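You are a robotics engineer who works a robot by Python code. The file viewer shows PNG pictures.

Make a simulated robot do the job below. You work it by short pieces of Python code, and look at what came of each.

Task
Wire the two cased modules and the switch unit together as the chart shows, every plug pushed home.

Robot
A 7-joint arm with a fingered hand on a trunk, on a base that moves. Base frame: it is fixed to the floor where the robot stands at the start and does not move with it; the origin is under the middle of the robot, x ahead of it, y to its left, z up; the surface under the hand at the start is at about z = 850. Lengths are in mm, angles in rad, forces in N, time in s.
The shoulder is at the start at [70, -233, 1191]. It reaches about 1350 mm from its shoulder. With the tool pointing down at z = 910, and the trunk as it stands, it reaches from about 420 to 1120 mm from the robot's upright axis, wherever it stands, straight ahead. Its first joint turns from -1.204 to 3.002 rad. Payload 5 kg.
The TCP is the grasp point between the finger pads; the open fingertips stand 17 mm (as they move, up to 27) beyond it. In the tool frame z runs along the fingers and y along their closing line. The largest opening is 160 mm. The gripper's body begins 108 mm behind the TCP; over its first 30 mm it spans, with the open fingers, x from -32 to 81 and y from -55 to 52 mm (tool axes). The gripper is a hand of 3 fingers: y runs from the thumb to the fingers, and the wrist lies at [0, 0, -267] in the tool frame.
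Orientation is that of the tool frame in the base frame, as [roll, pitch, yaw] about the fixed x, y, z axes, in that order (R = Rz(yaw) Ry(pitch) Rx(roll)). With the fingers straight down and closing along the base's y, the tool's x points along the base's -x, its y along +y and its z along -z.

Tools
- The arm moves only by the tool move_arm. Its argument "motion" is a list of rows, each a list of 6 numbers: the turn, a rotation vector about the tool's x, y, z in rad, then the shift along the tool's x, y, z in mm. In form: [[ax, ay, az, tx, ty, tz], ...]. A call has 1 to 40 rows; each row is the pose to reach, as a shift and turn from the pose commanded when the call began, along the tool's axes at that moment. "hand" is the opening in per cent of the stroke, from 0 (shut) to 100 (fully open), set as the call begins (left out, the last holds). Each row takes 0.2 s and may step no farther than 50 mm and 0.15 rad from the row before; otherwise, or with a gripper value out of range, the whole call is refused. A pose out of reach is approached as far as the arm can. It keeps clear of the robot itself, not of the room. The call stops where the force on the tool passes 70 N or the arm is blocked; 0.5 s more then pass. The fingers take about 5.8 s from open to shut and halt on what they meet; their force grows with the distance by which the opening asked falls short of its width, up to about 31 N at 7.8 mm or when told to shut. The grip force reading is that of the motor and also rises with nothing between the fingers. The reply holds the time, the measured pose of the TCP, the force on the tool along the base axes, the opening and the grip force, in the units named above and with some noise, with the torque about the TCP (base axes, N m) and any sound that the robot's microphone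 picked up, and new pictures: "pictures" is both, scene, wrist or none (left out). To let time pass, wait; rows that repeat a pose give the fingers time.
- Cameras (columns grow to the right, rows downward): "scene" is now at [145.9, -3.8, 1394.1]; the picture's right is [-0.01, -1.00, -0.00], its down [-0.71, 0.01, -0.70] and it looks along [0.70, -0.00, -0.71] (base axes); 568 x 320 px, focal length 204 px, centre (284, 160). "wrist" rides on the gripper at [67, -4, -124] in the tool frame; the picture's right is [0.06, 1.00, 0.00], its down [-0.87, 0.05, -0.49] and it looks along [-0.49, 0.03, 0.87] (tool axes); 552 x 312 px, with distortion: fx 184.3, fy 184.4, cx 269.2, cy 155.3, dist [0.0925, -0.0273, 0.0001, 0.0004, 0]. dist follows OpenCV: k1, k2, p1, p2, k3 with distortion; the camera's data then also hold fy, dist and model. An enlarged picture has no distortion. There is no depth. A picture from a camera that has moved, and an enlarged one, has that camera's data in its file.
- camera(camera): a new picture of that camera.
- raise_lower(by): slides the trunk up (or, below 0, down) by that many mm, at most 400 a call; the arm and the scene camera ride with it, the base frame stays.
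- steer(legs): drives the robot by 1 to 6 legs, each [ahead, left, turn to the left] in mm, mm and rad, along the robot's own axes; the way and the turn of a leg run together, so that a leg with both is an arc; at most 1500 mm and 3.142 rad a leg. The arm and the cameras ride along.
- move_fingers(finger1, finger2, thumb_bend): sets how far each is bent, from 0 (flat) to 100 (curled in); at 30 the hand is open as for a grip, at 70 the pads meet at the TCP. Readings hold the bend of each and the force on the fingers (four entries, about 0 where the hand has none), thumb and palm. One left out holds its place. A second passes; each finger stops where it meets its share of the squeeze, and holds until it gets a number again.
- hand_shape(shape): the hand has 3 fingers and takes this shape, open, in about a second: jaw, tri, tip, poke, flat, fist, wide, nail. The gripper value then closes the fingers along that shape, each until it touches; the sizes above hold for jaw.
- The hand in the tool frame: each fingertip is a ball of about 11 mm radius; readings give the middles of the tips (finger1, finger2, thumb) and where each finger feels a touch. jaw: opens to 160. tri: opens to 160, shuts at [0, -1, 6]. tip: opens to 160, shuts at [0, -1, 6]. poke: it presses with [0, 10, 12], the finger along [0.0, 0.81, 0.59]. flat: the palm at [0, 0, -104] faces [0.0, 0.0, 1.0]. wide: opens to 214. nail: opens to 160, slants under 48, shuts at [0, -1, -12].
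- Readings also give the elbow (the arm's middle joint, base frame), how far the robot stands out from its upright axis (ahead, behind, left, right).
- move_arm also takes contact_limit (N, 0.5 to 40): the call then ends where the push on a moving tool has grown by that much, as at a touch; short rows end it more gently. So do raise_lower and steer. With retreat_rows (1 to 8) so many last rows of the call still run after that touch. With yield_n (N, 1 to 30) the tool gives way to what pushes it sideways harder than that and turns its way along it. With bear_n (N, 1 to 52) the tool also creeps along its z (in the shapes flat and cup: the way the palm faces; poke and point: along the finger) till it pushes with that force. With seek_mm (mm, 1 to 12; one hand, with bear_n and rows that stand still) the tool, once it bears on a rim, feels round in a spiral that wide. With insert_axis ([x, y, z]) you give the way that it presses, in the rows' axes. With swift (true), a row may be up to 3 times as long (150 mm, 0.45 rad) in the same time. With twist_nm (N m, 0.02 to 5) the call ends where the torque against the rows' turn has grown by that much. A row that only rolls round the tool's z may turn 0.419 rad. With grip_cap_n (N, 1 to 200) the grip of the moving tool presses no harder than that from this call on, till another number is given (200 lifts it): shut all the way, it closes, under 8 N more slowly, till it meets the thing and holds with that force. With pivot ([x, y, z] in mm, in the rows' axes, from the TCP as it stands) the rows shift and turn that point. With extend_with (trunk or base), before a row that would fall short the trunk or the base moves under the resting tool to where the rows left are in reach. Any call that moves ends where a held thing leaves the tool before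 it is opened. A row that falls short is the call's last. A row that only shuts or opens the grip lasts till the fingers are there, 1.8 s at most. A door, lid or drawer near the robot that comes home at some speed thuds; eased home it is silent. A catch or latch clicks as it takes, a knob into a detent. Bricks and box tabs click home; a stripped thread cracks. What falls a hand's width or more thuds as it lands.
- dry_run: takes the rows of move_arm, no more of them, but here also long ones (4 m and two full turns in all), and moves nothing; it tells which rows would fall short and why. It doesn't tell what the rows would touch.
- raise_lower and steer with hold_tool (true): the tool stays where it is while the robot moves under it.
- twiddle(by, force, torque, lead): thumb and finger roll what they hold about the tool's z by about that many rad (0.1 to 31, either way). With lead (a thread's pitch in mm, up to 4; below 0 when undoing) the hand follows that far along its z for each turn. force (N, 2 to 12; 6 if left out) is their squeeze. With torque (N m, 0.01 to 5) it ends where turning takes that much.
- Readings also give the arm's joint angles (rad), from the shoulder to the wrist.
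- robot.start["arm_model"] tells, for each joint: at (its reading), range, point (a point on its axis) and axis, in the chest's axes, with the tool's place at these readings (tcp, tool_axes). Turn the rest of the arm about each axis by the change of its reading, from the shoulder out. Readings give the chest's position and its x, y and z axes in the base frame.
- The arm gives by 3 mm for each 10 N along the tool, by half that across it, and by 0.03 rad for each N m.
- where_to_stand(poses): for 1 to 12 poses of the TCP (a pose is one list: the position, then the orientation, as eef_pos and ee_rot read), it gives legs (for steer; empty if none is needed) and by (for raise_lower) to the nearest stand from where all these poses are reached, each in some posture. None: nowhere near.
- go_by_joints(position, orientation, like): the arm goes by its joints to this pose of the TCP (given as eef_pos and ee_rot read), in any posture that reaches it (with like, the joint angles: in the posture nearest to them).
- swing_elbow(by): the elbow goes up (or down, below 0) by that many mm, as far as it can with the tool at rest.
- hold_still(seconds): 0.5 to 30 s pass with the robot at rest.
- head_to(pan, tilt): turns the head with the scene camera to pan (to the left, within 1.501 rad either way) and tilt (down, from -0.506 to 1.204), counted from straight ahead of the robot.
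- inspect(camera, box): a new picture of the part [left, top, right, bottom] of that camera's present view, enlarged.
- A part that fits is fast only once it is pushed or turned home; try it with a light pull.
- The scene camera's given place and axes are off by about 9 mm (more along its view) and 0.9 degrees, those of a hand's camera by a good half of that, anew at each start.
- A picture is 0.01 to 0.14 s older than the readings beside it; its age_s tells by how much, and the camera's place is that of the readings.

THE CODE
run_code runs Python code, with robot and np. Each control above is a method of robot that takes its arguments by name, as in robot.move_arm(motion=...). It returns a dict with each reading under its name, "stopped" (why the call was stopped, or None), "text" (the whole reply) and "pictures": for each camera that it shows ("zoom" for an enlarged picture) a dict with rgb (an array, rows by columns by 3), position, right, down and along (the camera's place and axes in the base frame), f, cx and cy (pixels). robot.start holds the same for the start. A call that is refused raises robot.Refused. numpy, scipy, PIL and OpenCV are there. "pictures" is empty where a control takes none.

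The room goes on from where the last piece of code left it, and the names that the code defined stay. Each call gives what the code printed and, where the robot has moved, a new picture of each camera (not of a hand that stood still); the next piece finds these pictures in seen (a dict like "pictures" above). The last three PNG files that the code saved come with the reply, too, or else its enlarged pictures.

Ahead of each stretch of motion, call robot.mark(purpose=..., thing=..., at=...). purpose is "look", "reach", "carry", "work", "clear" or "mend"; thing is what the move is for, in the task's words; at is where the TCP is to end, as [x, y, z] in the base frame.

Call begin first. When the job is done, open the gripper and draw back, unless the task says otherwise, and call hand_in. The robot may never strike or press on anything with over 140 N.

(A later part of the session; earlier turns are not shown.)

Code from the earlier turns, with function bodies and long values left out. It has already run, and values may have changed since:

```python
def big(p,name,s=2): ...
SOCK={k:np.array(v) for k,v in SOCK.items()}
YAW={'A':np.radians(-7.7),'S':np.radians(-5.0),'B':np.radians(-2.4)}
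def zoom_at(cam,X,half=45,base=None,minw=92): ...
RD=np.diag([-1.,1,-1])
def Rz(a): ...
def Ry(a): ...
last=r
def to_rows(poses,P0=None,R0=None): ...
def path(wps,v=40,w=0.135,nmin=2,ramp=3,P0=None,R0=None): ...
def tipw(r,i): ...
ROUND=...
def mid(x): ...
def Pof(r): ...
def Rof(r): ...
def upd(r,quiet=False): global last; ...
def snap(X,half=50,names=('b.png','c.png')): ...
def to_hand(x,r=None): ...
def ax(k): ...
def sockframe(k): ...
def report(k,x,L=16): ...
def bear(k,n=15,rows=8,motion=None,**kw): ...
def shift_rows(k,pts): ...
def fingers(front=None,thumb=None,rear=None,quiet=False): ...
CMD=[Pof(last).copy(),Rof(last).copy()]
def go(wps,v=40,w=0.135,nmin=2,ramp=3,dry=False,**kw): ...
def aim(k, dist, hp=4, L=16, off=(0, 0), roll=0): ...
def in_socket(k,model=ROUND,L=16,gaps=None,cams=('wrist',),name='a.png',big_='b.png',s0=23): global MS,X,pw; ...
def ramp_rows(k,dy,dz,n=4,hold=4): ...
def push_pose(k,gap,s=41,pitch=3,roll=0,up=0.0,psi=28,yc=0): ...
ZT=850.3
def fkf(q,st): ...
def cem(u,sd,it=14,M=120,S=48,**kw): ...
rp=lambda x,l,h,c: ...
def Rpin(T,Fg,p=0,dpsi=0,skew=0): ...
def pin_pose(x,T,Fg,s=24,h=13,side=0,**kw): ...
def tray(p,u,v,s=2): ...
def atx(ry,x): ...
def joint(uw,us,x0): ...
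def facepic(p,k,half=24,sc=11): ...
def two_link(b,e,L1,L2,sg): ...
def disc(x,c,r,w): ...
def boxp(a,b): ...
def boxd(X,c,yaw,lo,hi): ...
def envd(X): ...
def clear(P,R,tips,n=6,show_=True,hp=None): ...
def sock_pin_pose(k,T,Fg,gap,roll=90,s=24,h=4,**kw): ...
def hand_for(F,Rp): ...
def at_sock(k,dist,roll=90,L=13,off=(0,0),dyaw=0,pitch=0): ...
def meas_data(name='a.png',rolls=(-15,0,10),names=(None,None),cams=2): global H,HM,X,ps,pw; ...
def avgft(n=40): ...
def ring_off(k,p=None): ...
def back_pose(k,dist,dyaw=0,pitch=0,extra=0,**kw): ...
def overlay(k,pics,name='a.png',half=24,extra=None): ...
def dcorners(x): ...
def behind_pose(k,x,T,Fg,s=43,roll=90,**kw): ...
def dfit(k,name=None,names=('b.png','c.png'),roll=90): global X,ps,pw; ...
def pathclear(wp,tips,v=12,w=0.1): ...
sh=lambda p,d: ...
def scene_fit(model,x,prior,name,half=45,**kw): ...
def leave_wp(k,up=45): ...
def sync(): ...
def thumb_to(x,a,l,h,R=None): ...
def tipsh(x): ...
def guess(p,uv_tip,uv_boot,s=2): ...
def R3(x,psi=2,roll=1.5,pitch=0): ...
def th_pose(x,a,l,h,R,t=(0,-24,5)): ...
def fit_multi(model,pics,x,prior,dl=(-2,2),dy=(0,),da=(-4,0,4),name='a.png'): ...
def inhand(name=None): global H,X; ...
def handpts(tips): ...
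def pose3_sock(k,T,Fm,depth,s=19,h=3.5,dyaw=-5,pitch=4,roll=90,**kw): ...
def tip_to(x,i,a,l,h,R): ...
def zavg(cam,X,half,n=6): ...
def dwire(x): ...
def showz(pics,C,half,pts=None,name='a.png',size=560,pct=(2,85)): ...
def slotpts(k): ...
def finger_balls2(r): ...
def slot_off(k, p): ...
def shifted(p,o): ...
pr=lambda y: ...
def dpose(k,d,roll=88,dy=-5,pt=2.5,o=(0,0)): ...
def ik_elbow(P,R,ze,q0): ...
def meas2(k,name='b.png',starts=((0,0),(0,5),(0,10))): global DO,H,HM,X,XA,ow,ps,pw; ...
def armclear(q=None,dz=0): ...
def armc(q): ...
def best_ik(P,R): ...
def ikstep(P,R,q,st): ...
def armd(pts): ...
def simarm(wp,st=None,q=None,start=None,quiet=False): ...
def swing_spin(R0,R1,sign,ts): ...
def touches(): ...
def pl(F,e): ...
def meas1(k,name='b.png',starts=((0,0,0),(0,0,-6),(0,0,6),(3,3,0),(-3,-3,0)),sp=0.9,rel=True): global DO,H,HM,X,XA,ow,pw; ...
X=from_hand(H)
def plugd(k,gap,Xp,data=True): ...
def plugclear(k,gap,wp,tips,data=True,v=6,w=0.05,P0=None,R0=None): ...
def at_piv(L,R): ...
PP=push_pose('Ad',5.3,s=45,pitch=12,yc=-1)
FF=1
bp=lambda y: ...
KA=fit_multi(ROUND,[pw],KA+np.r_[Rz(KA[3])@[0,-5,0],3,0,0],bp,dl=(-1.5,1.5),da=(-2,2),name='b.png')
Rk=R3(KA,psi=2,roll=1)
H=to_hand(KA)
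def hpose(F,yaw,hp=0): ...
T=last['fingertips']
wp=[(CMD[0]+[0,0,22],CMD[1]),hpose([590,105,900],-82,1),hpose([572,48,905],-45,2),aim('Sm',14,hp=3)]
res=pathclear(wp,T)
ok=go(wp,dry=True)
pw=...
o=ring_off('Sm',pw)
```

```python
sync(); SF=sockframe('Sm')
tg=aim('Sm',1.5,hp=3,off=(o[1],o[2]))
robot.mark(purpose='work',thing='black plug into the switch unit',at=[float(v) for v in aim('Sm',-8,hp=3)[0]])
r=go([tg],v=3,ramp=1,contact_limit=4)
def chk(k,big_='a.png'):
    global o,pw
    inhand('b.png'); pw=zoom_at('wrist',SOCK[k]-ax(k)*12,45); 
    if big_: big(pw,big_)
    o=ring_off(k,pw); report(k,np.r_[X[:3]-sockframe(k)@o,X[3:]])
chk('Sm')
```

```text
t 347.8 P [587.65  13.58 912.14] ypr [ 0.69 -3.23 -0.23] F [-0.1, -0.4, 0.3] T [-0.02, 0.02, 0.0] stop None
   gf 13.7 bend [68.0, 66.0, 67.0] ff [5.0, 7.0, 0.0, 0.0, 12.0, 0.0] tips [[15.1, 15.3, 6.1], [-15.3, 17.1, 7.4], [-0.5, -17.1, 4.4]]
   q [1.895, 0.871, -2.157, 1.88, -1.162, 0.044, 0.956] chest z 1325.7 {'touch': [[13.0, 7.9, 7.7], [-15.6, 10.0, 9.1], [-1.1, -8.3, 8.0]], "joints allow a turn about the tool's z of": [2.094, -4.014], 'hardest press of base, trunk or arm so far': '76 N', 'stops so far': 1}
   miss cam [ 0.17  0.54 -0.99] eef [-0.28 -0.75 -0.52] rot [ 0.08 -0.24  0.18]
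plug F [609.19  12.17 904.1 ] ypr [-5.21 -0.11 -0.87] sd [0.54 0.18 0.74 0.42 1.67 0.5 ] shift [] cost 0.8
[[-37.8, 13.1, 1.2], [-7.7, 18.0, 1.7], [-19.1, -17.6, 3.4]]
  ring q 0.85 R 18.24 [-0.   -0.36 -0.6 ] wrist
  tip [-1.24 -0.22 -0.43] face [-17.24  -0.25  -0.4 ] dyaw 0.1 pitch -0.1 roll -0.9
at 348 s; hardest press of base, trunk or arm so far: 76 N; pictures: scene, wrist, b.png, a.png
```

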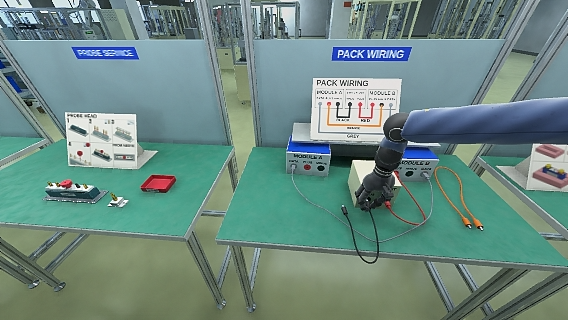

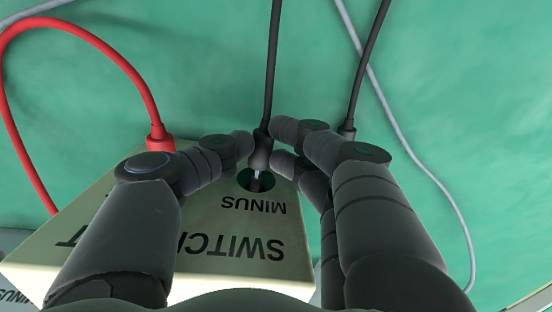

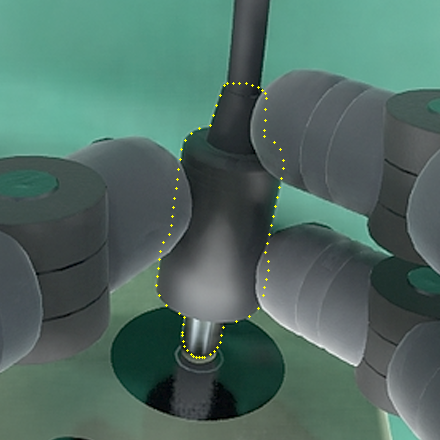

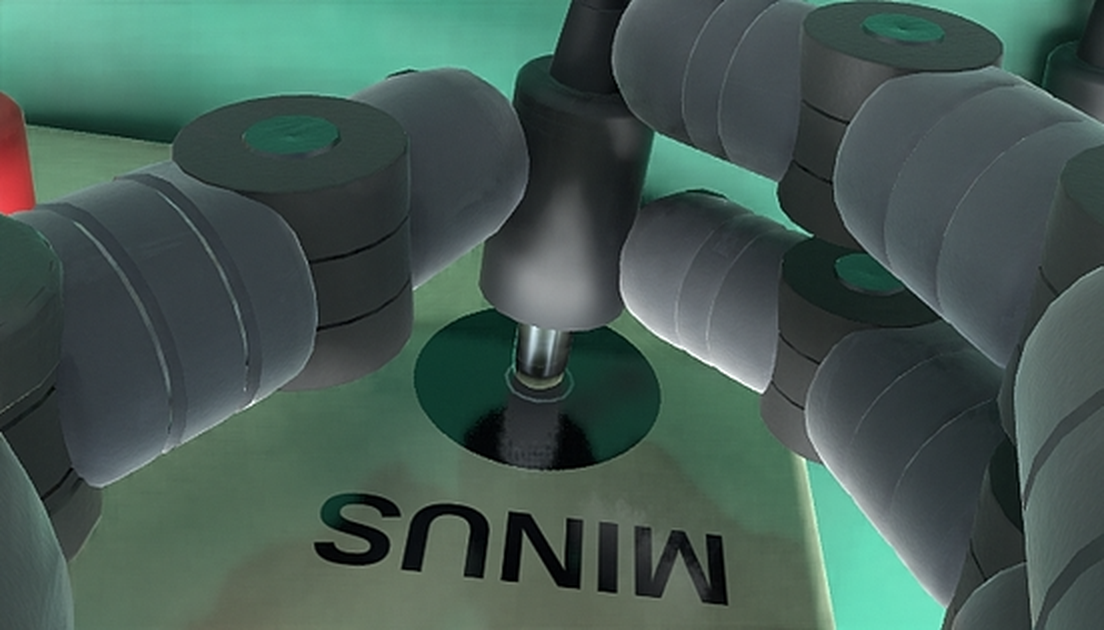

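```python
sync()
r=go([(CMD[0]+SF@np.array([13.5,0.2,0.3]),CMD[1])],v=1.8,ramp=0,contact_limit=7.5)
chk('Sm'); clear(Pof(last),Rof(last),last['fingertips'])
```

```text
t 349.6 P [593.68  12.77 912.46] ypr [ 0.91 -3.4  -0.1 ] F [-3.0, 1.6, 0.0] T [0.04, 0.02, 0.06] stop stopped in row 6: the force on the tool changed by as much as was asked; the commanded pose now lies on the row's line, as far along as the tool got
   gf 13.7 bend [68.0, 66.0, 67.0] ff [6.0, 8.0, 0.1, 0.0, 11.9, 0.1] tips [[15.1, 15.3, 6.1], [-15.0, 17.9, 7.0], [-0.1, -15.7, 4.1]]
   q [1.899, 0.862, -2.166, 1.866, -1.152, 0.052, 0.948] chest z 1326.1 {'touch': [[11.7, 7.4, 7.7], [-15.9, 10.1, 8.9], [-1.5, -8.4, 8.1]], "joints allow a turn about the tool's z of": [2.094, -4.014], 'hardest press of base, trunk or arm so far': '76 N', 'stops so far': 1, 'stopped in row 6': "the force on the tool changed by as much as was asked; the commanded pose now lies on the row's line, as far along as the tool got"}
   miss cam [-7.43  0.24  0.02] eef [-9.01 -1.13  0.06] rot [ 0.14 -0.16  0.23]
plug F [615.26  12.07 903.73] ypr [-3.87 -2.96 -0.72] sd [0.59 0.18 0.8  0.45 1.77 0.5 ] shift [] cost 1.7
[[-37.6, 13.2, -0.0], [-7.9, 18.3, 2.4], [-20.1, -16.4, 3.4]]
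  ring q 0.77 R 18.15 [ 0.   -0.18  0.2 ] wrist
  tip [ 4.79  0.44 -2.4 ] face [-11.18   0.03  -1.58] dyaw 1.5 pitch -3.0 roll -0.7
    [(9.3, 'f2tip', 'S'), (9.6, 'f2j1', 'S'), (11.3, 'f2j2', 'S'), (12.3, 'f2nail', 'S'), (12.8, 'f2prox', 'S'), (16.1, 'thj2', 'S')]
at 350 s; hardest press of base, trunk or arm so far: 76 N; pictures: scene, wrist, b.png, a.png
```

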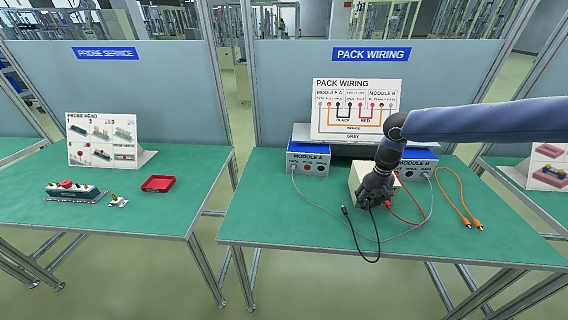

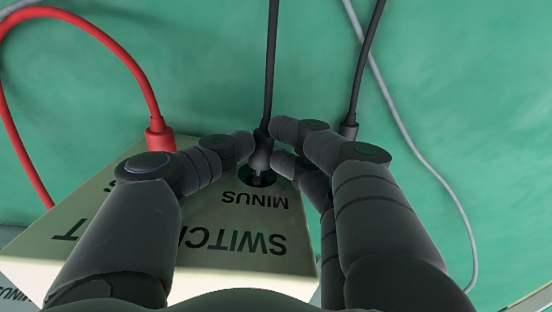

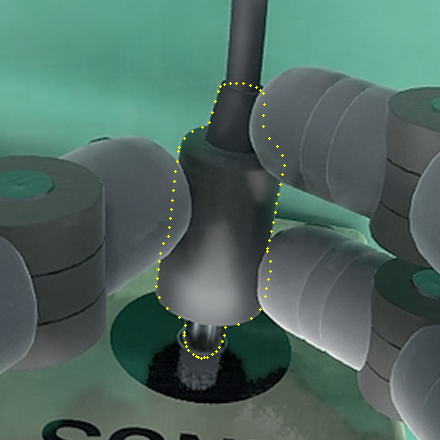

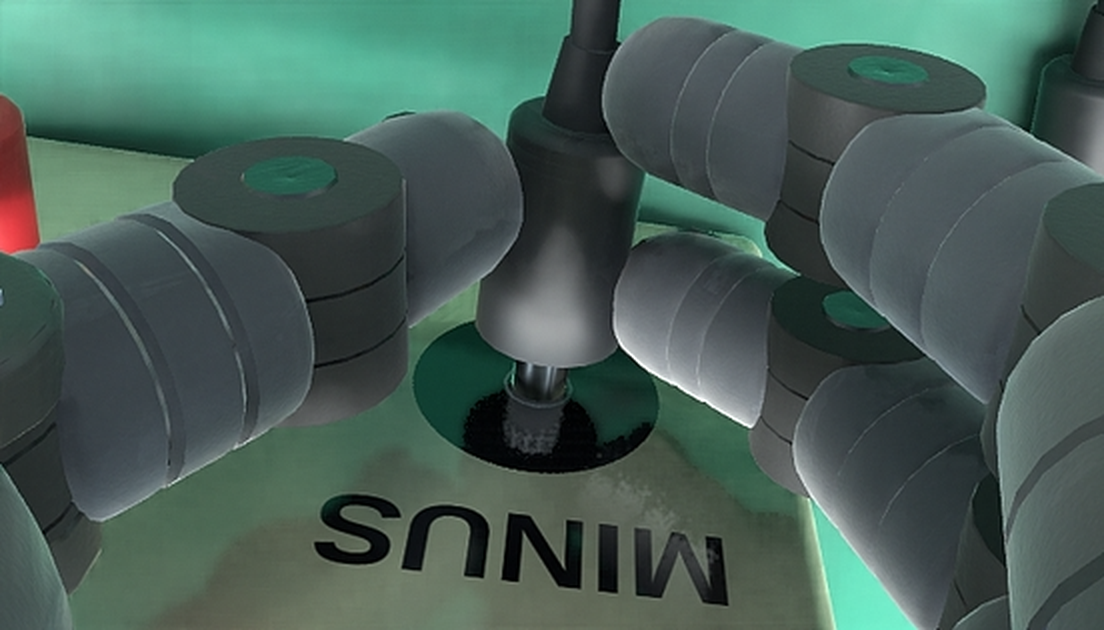

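```python
r=bear('Sm',11,motion=ramp_rows('Sm',0.7,0.4,n=2,hold=4)); print(r.get('heard')); sync()
chk('Sm'); clear(Pof(last),Rof(last),last['fingertips'])
```

```text
t 351.1 P [596.31  10.96 912.39] ypr [ 0.77 -3.12 -0.2 ] F [-6.1, 1.0, 0.7] T [0.01, 0.01, 0.0] stop None
   gf 14.1 bend [68.0, 66.0, 67.0] ff [6.8, 7.8, 0.0, 0.1, 12.5, 0.0] tips [[15.1, 15.3, 6.1], [-15.0, 17.9, 7.0], [-0.1, -15.7, 4.1]]
   q [1.897, 0.857, -2.164, 1.854, -1.154, 0.058, 0.942] chest z 1326.2 {'mean force': [-6.75, 1.31, 0.91], 'touch': [[10.5, 8.6, 8.1], [-15.4, 9.7, 8.9], [-0.6, -7.8, 7.5]], "joints allow a turn about the tool's z of": [2.094, -4.014], 'hardest press of base, trunk or arm so far': '76 N', 'stops so far': 1}
   moved [ 2.79 -1.56 -0.06]
None
plug F [617.64  10.08 904.83] ypr [-4.75  2.25 -0.84] sd [0.54 0.18 0.77 0.44 1.9  0.5 ] shift [] cost 1.1
[[-37.4, 12.9, 2.3], [-7.7, 18.4, 1.9], [-19.3, -16.6, 4.0]]
  ring q 0.69 R 18.23 [-0.   -2.03 -0.99] wrist
  tip [7.36 0.28 1.34] face [-8.63  0.12  0.71] dyaw 0.6 pitch 2.2 roll -0.8
    [(6.5, 'f2tip', 'S'), (6.7, 'f2j1', 'S'), (8.2, 'f2j2', 'S'), (9.6, 'f2nail', 'S'), (9.6, 'f2prox', 'S'), (13.3, 'thj2', 'S')]
at 351 s; hardest press of base, trunk or arm so far: 76 N; pictures: scene, wrist, b.png, a.png
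```

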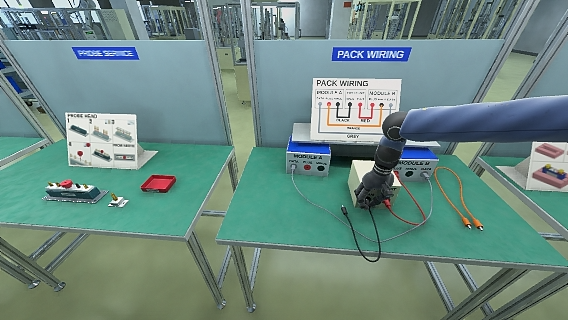

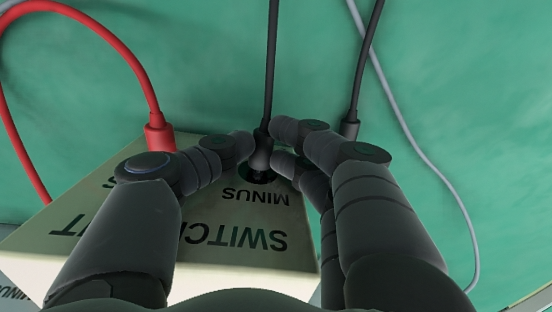

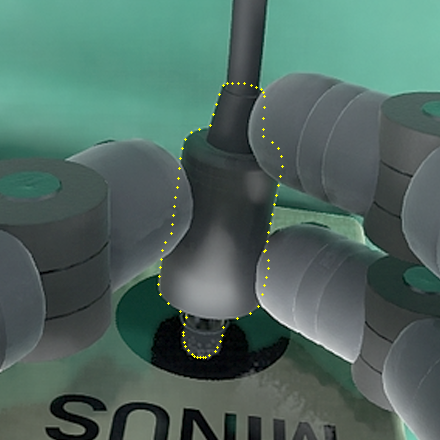

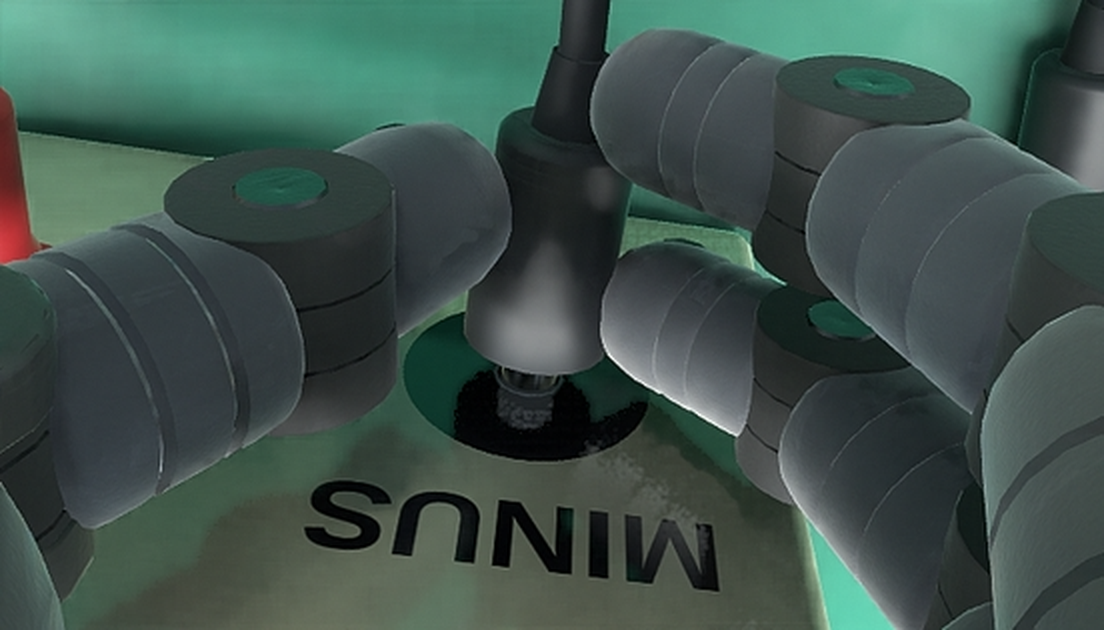

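```python
r=go([(CMD[0]+SF@np.array([4.2,0.3,0.3]),CMD[1])],v=1.1,ramp=0,contact_limit=5.5); print(r.get('heard')); sync()
chk('Sm'); clear(Pof(last),Rof(last),last['fingertips'])
```

```text
t 352.6 P [596.69  11.49 913.41] ypr [ 0.83 -2.97 -0.08] F [-3.1, 1.0, 1.5] T [0.0, 0.01, 0.03] stop stopped in row 4: the force on the tool changed by as much as was asked; the commanded pose now lies on the row's line, as far along as the tool got
   gf 14.0 bend [68.0, 66.0, 67.0] ff [6.8, 7.2, 0.0, 0.1, 13.3, 0.0] tips [[15.1, 15.3, 6.1], [-15.0, 17.9, 7.0], [-0.1, -15.7, 4.1]]
   q [1.897, 0.855, -2.162, 1.85, -1.159, 0.063, 0.941] chest z 1326.2 {'touch': [[12.3, 7.7, 8.0], [-14.3, 10.1, 9.5], [-1.6, -7.6, 8.1]], "joints allow a turn about the tool's z of": [2.094, -4.014], 'hardest press of base, trunk or arm so far': '76 N', 'stops so far': 1, 'stopped in row 4': "the force on the tool changed by as much as was asked; the commanded pose now lies on the row's line, as far along as the tool got"}
   miss cam [-3.83  0.62  0.72] eef [-5.42  0.13  0.31] rot [0.12 0.15 0.07]
None
plug F [618.24  10.5  905.16] ypr [-4.75  0.65 -0.74] sd [0.54 0.17 0.74 0.43 1.7  0.5 ] shift [] cost 1.0
[[-37.7, 13.0, 2.0], [-8.0, 18.5, 2.3], [-19.7, -16.5, 4.2]]
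  ring q 0.68 R 18.14 [-0.   -1.58 -0.35] wrist
  tip [7.93 0.3  0.58] face [-8.07  0.14  0.4 ] dyaw 0.6 pitch 0.6 roll -0.7
    [(6.2, 'f2tip', 'S'), (6.4, 'f2j1', 'S'), (7.8, 'f2j2', 'S'), (9.1, 'f2prox', 'S'), (9.3, 'f2nail', 'S'), (12.7, 'thj2', 'S')]
at 353 s; hardest press of base, trunk or arm so far: 76 N; pictures: scene, wrist, b.png, a.png
```

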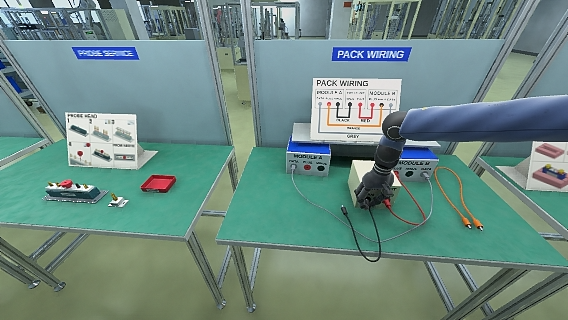

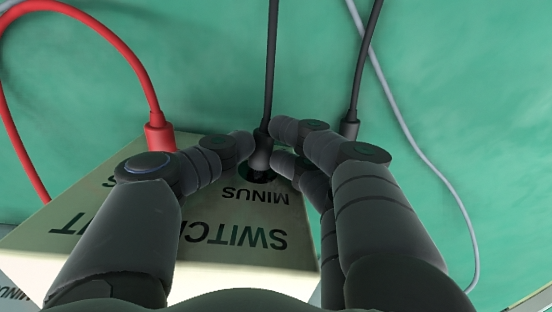

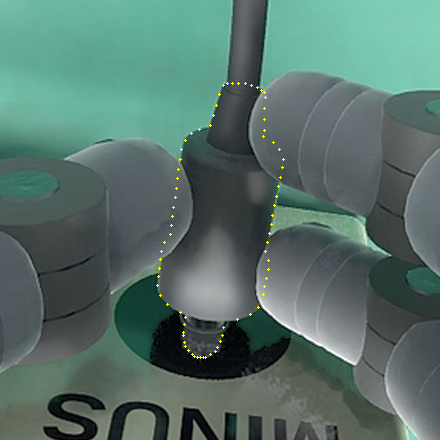

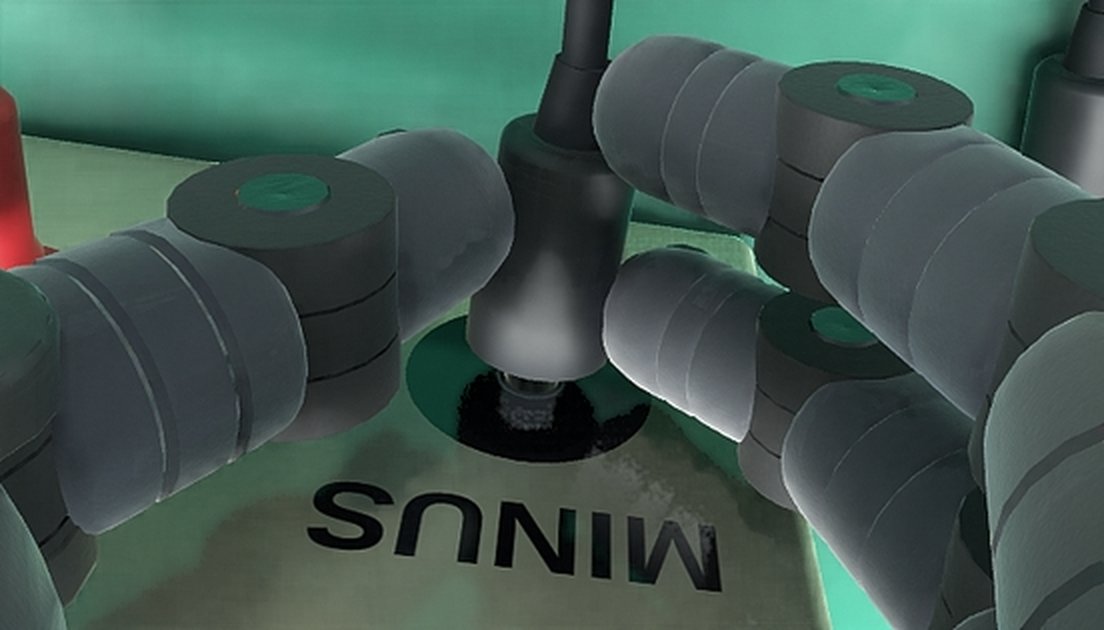

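```python
def to_push(k,gap,pitch=5,off=(0,0),s=44.5):
    global PP
    PP=push_pose(k,gap,s=s,pitch=pitch,yc=-1); PP=(PP[0]+sockframe(k)@np.array([0,off[0],off[1]]),PP[1])
    robot.mark(purpose='reach',thing='rear of the plug',at=[float(v) for v in PP[0]])
    sync(); F=np.array(last['force']); back=ax(k)*(F@ax(k))*0.4
    ps_=[(CMD[0]+back*t,CMD[1]) for t in (.7,1,1)]+path([(PP[0]+back,PP[1])],7,0.09,2,2,P0=CMD[0]+back,R0=CMD[1])
    r=upd(robot.move_arm(motion=to_rows(ps_,*CMD),hand=24,grip_cap_n=200)); sync(); return r
r=to_push('Sm',8.0,off=(-0.8,0))
in_socket('Sm',gaps=(6,8,10),name='b.png',big_='a.png'); o=ring_off('Sm',pw)
```

```text
t 355.4 P [566.26  14.85 909.81] ypr [22.7  -4.54 -2.48] F [0.0, -0.1, -1.0] T [-0.01, 0.02, -0.03] stop None
   gf 0.0 bend [60.0, 60.0, 60.0] ff [0.0, 0.0, 0.1, 0.0, 0.1, 0.0] tips [[15.8, 29.9, 5.7], [-14.4, 29.8, 5.5], [0.3, -31.3, 4.1]]
   q [1.876, 0.909, -2.128, 1.951, -1.175, -0.03, 0.607] chest z 1326.1 {"joints allow a turn about the tool's z of": [2.443, -3.665], 'hardest press of base, trunk or arm so far': '76 N', 'stops so far': 1}
  tip [8.31 0.06 1.27] face [-7.68 -0.14  0.92] dyaw 0.7 pitch 1.3 roll -0.0
  score 2.44 pinch in socket [-53.24   0.71   0.51] in plug [-45.54   1.41   0.59] rear [-79.74  18.21  -2.69] F [ 0.01 -0.1  -1.  ]
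  ring q 0.80 R 18.29 [ 0.   -0.04  0.88] wrist
at 355 s; hardest press of base, trunk or arm so far: 76 N; pictures: scene, wrist, a.png, b.png
```

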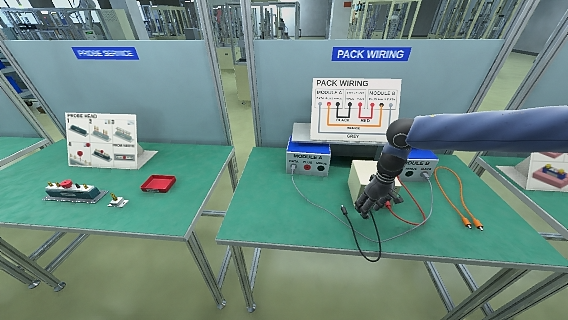

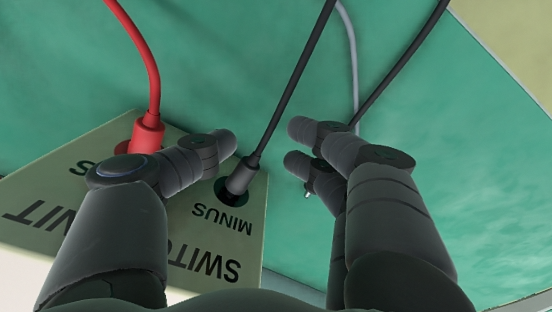

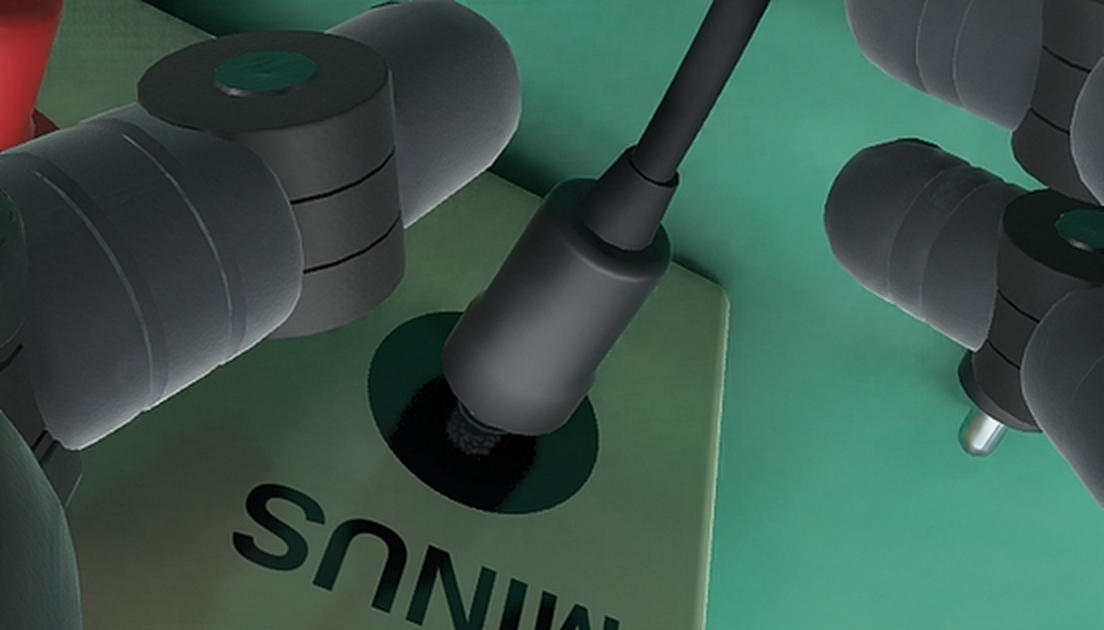

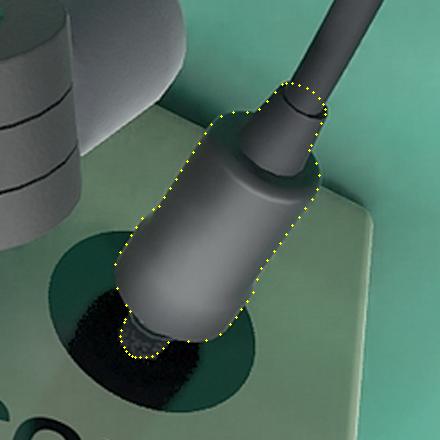

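```python
robot.mark(purpose='work',thing='black plug into the switch unit',at=[float(v) for v in Pof(last)+ax('Sm')*16])
r=fingers(front=70.5,thumb=70.2,rear=58)
r=bear('Sm',14,motion=shift_rows('Sm',[(-0.3,0.2),(-0.8,0.4),(-1.6,0.4),(-2.4,0.4),(-3,0.4)])); print(r.get('heard')); sync()
in_socket('Sm',gaps=(3,5,7,9),name='b.png',big_='a.png'); o=ring_off('Sm',pw)
```

```text
t 356.7 P [566.83  14.94 910.02] ypr [22.63 -4.55 -2.49] F [1.7, -2.4, -0.5] T [-0.01, -0.02, 0.01] stop None
   gf 0.7 bend [57.0, 70.0, 70.0] ff [0.1, 1.1, 0.1, 0.0, 1.0, 0.0] tips [[15.1, 35.0, 7.7], [-15.0, 11.1, 6.2], [-0.3, -10.7, 4.3]]
   q [1.876, 0.908, -2.128, 1.951, -1.175, -0.03, 0.609] chest z 1326.0 {'mean force': [0.65, -0.66, 0.06], 'touch': [None, [-11.8, 2.0, 6.5], [-8.7, -3.9, 5.1]], 'hardest press of base, trunk or arm so far': '76 N', 'stops so far': 1}
t 358.2 P [571.72  12.38 908.98] ypr [22.84 -4.37 -2.53] F [-7.3, 1.4, -0.7] T [-0.03, 0.02, 0.07] stop None
   gf 3.7 bend [57.0, 70.0, 69.0] ff [0.1, 5.9, 0.0, 0.0, 2.0, 0.1] tips [[15.1, 35.0, 7.7], [-15.0, 11.1, 6.2], [-0.2, -14.1, 4.5]]
   q [1.873, 0.902, -2.126, 1.927, -1.175, -0.017, 0.588] chest z 1326.6 {'touch': [None, [-17.3, 4.1, 6.0], [-8.8, -9.2, 4.9]], "joints allow a turn about the tool's z of": [2.443, -3.665], 'hardest press of base, trunk or arm so far': '76 N', 'stops so far': 1}
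   moved [ 5.11 -2.1  -1.04]
None
  tip [ 7.48  0.31 -0.29] face [-8.48 -0.27  0.52] dyaw 2.1 pitch -2.9 roll -0.0
  score 1.63 pinch in socket [-46.71  -1.64  -0.8 ] in plug [-38.14   0.01  -3.26] rear [-73.85  22.84 -10.77] F [-7.4   0.72 -0.7 ]
  ring q 0.59 R 18.59 [-0.    0.41 -1.48] wrist
at 358 s; hardest press of base, trunk or arm so far: 76 N; pictures: scene, wrist, a.png, b.png
```

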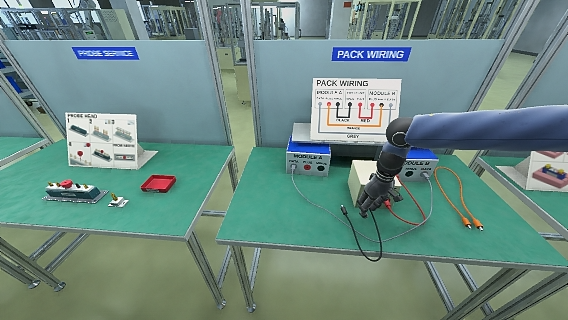

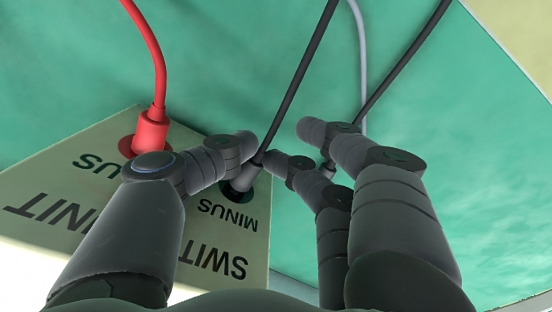

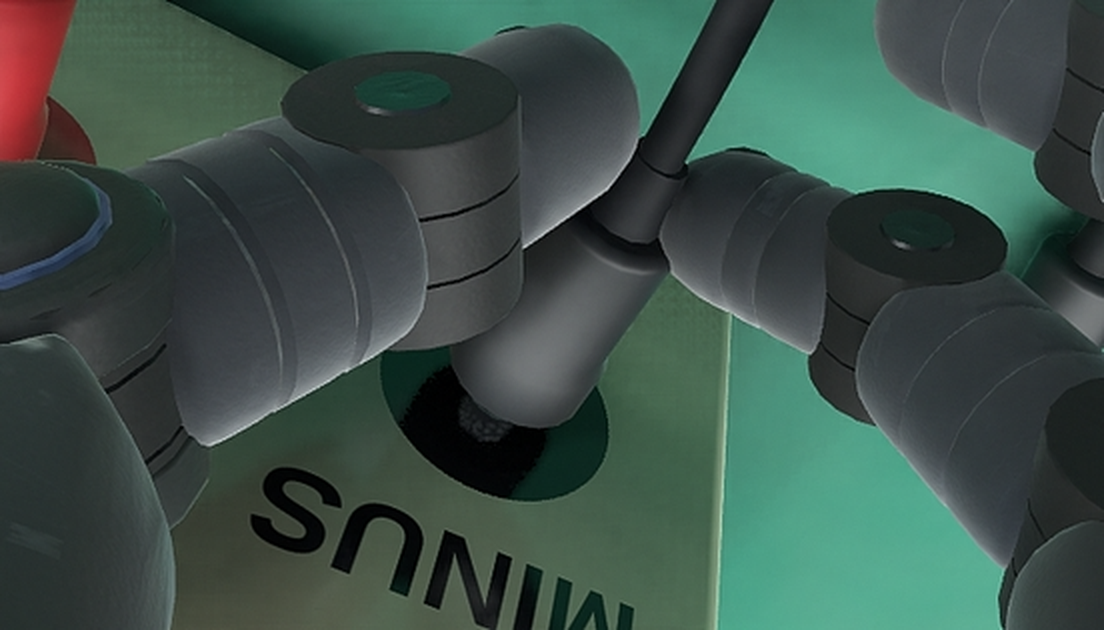

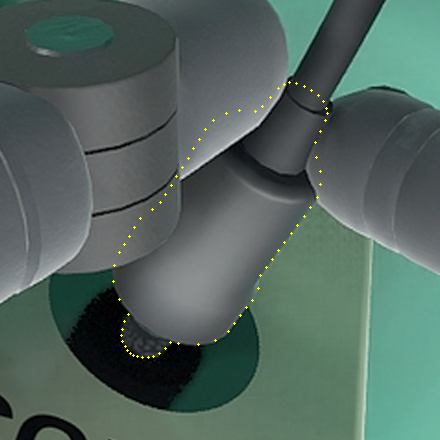

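```python
def pstat(k):
    S_=sockframe(k); T=[S_.T@(tipw(last,i)-SOCK[k]) for i in (FF,2)]
    print('  finger',T[0].round(1),'thumb',T[1].round(1),'mid',((T[0]+T[1])/2).round(1),'F',(S_.T@np.array(last['force'])).round(1),last.get('heard'))
r=bear('Sm',20,motion=shift_rows('Sm',[(0,0),(0,0),(-0.3,0),(-0.7,0),(-1.1,0),(-1.5,0)])); sync(); pstat('Sm')
in_socket('Sm',gaps=(1,3,5,7),name='b.png',big_='a.png'); o=ring_off('Sm',pw)
```

```text
t 359.7 P [578.74   9.   908.34] ypr [22.96 -4.26 -2.4 ] F [-14.8, 2.3, 0.4] T [0.01, 0.08, 0.12] stop None
   gf 8.2 bend [57.0, 68.0, 70.0] ff [0.0, 10.0, 0.1, 0.0, 6.6, 0.0] tips [[15.1, 35.0, 7.7], [-15.4, 13.8, 7.2], [-0.3, -10.7, 5.4]]
   q [1.869, 0.897, -2.124, 1.909, -1.175, -0.009, 0.574] chest z 1325.3 {'touch': [None, [-17.1, 6.6, 7.1], [-9.2, -9.3, 5.1]], "joints allow a turn about the tool's z of": [2.443, -3.665], 'hardest press of base, trunk or arm so far': '76 N', 'stops so far': 1}
   moved [ 7.3  -2.71 -0.65]
  finger [-39.6  12.8  -3.4] thumb [-41.5 -15.9  -1.7] mid [-40.6  -1.5  -2.5] F [-14.9   0.9   0.4] None
  tip [12.54 -0.81 -0.2 ] face [-3.45 -1.15 -0.19] dyaw 1.2 pitch -0.0 roll 0.0
  score 1.73 pinch in socket [-40.56  -1.52  -2.53] in plug [-37.11   0.41  -2.37] rear [-72.48  19.79  -6.9 ] F [-14.95   0.92   0.4 ]
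  ring q 0.57 R 17.99 [ 0.   -1.74  1.58] wrist
at 360 s; hardest press of base, trunk or arm so far: 76 N; pictures: scene, wrist, a.png, b.png
```

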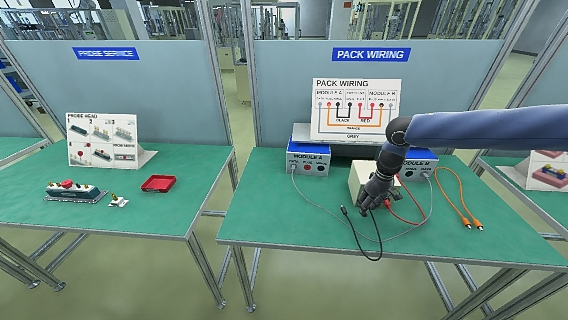

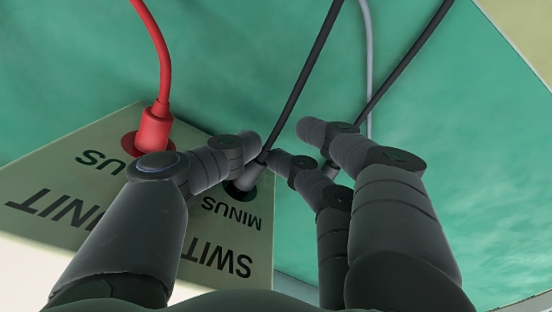

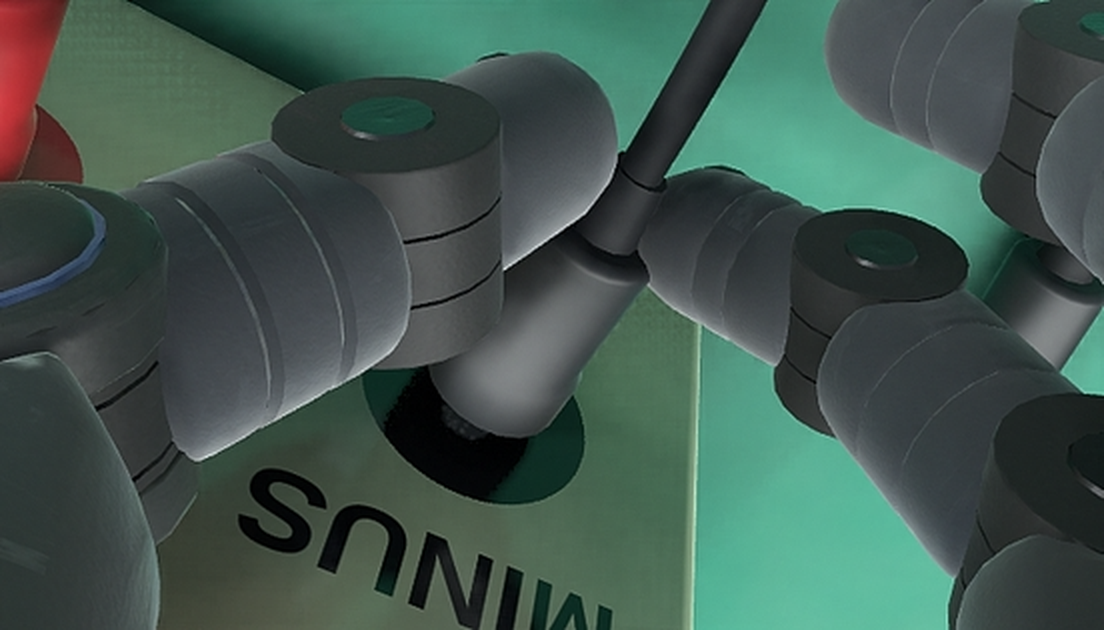

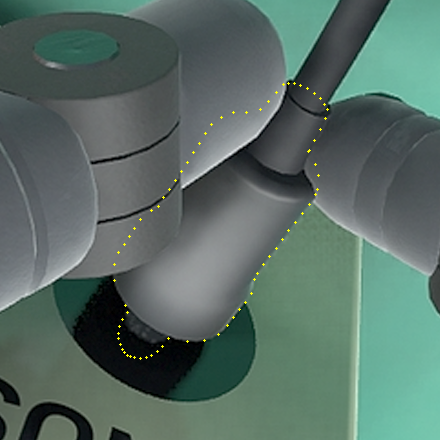

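```python
CS=(SOCK['Sm']+SOCK['Sp'])/2+[60,0,50]
ps0=zavg('scene',CS,110,n=3); big(ps0,'c.png')
r=bear('Sm',21,motion=shift_rows('Sm',[(0,0.5),(0,0.8),(0,0.8),(0,0.8)])); sync(); pstat('Sm')
in_socket('Sm',gaps=(-2,0,2,4,6),name=None,big_='a.png'); o=ring_off('Sm',pw)
ps1=zavg('scene',CS,110,n=3); big(ps1,'b.png')
```

```text
t 360.7 P [581.55   9.37 909.21] ypr [23.01 -4.09 -2.48] F [-13.3, 3.4, -1.1] T [0.0, 0.1, 0.17] stop None
   gf 8.0 bend [57.0, 68.0, 70.0] ff [0.1, 10.4, 0.0, 0.1, 5.6, 0.0] tips [[15.1, 35.0, 7.7], [-15.4, 13.8, 7.2], [-0.3, -11.8, 4.2]]
   q [1.868, 0.894, -2.122, 1.901, -1.176, -0.005, 0.569] chest z 1325.3 {'mean force': [-14.08, 2.56, -0.46], 'touch': [None, [-18.1, 7.5, 7.2], [-8.4, -9.5, 6.3]], "joints allow a turn about the tool's z of": [2.443, -3.665], 'hardest press of base, trunk or arm so far': '76 N', 'stops so far': 1}
   moved [2.77 0.63 0.88]
  finger [-36.9  13.5  -2.6] thumb [-38.3 -16.2   0.5] mid [-37.6  -1.4  -1.1] F [-13.6   2.2  -1.1] None
  tip [14.22  0.83 -1.74] face [-1.62 -0.25  0.21] dyaw 3.9 pitch -7.0 roll -0.0
  score 1.77 pinch in socket [-37.6   -1.39  -1.06] in plug [-35.55   1.3   -5.66] rear [-69.31  22.77 -14.95] F [-14.26   1.24  -0.46]
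  ring q 0.61 R 17.81 [-0.   -1.35  3.88] wrist
at 361 s; hardest press of base, trunk or arm so far: 76 N; pictures: scene, wrist, c.png, a.png, b.png
```

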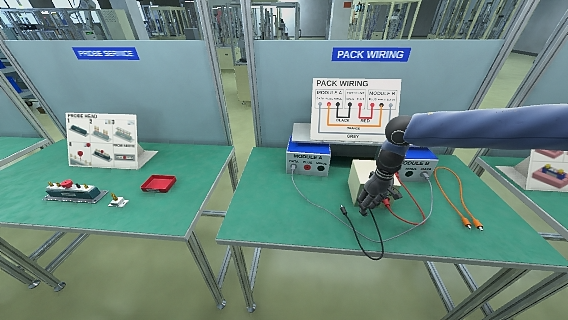

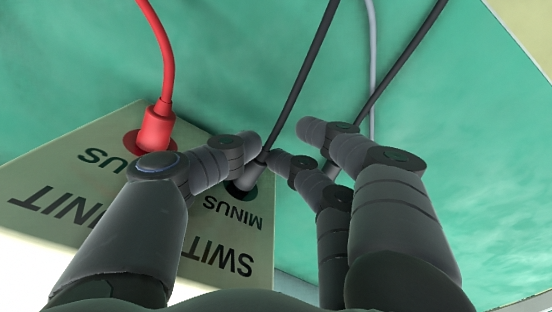

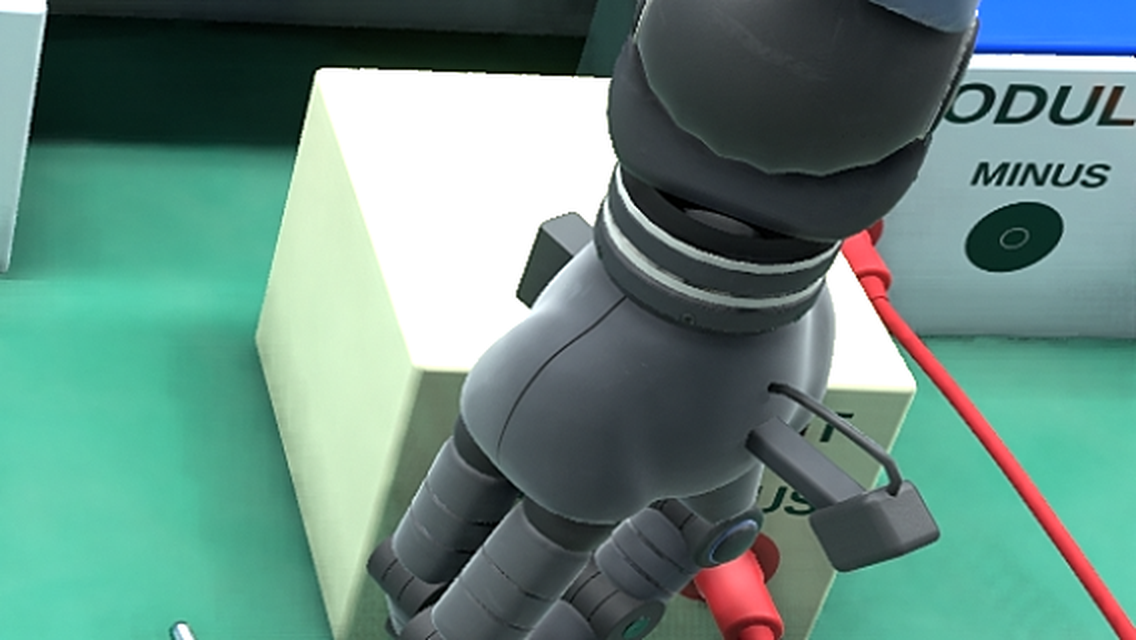

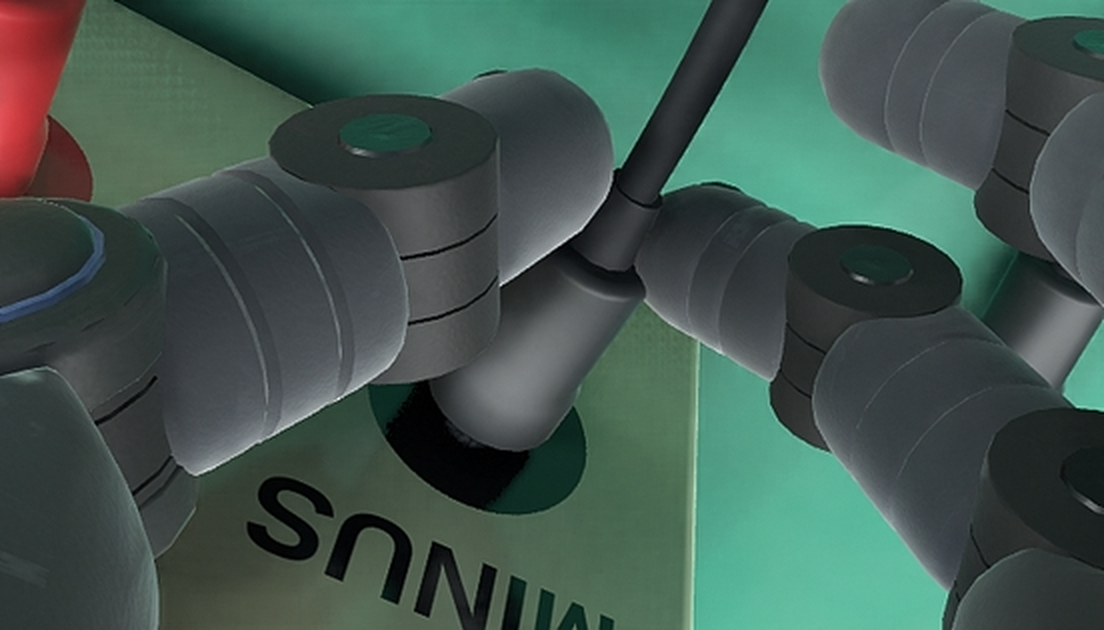

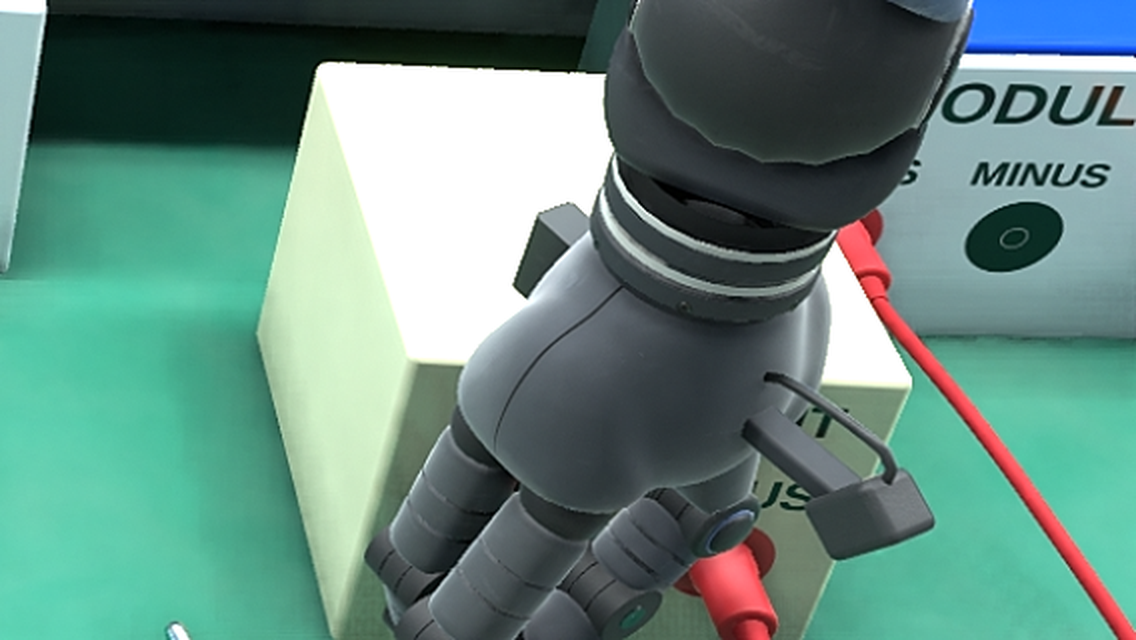

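```python
r=bear('Sm',14,motion=shift_rows('Sm',[(0.7,0),(1.4,-0.2),(1.9,-0.8),(1.7,-1.5),(1.1,-1.5),(0.9,-0.8),(0.9,-0.8)])); sync(); pstat('Sm')
in_socket('Sm',gaps=(-4,-2,0,2,4),name=None,big_='a.png'); o=ring_off('Sm',pw)
ps1=zavg('scene',CS,110,n=3); big(ps1,'b.png')
```

```text
t 362.2 P [582.71   9.17 908.32] ypr [22.82 -4.32 -2.51] F [-12.8, 1.9, 0.4] T [0.05, 0.06, 0.08] stop None
   gf 7.5 bend [57.0, 68.0, 70.0] ff [0.0, 9.3, 0.0, 0.0, 6.1, 0.0] tips [[15.1, 35.0, 7.7], [-15.4, 13.8, 7.2], [-0.3, -11.8, 4.2]]
   q [1.866, 0.892, -2.121, 1.899, -1.176, -0.007, 0.571] chest z 1325.3 {'touch': [None, [-18.3, 7.2, 6.6], [-9.3, -9.6, 4.9]], "joints allow a turn about the tool's z of": [2.443, -3.665], 'hardest press of base, trunk or arm so far': '76 N', 'stops so far': 1}
   moved [ 1.18 -0.09 -0.89]
  finger [-35.6  13.3  -3.4] thumb [-37.2 -16.3  -0.4] mid [-36.4  -1.5  -1.9] F [-12.9   0.7   0.4] None
  tip [15.79 -0.02 -1.91] face [-0.09 -0.88 -0.21] dyaw 3.1 pitch -6.1 roll -0.0
  score 1.86 pinch in socket [-36.39  -1.5   -1.91] in plug [-35.89   1.36  -5.56] rear [-69.96  22.5  -14.45] F [-12.92   0.7    0.4 ]
  ring q 0.61 R 17.53 [ 0.   -2.06  4.06] wrist
at 362 s; hardest press of base, trunk or arm so far: 76 N; pictures: scene, wrist, a.png, b.png
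```

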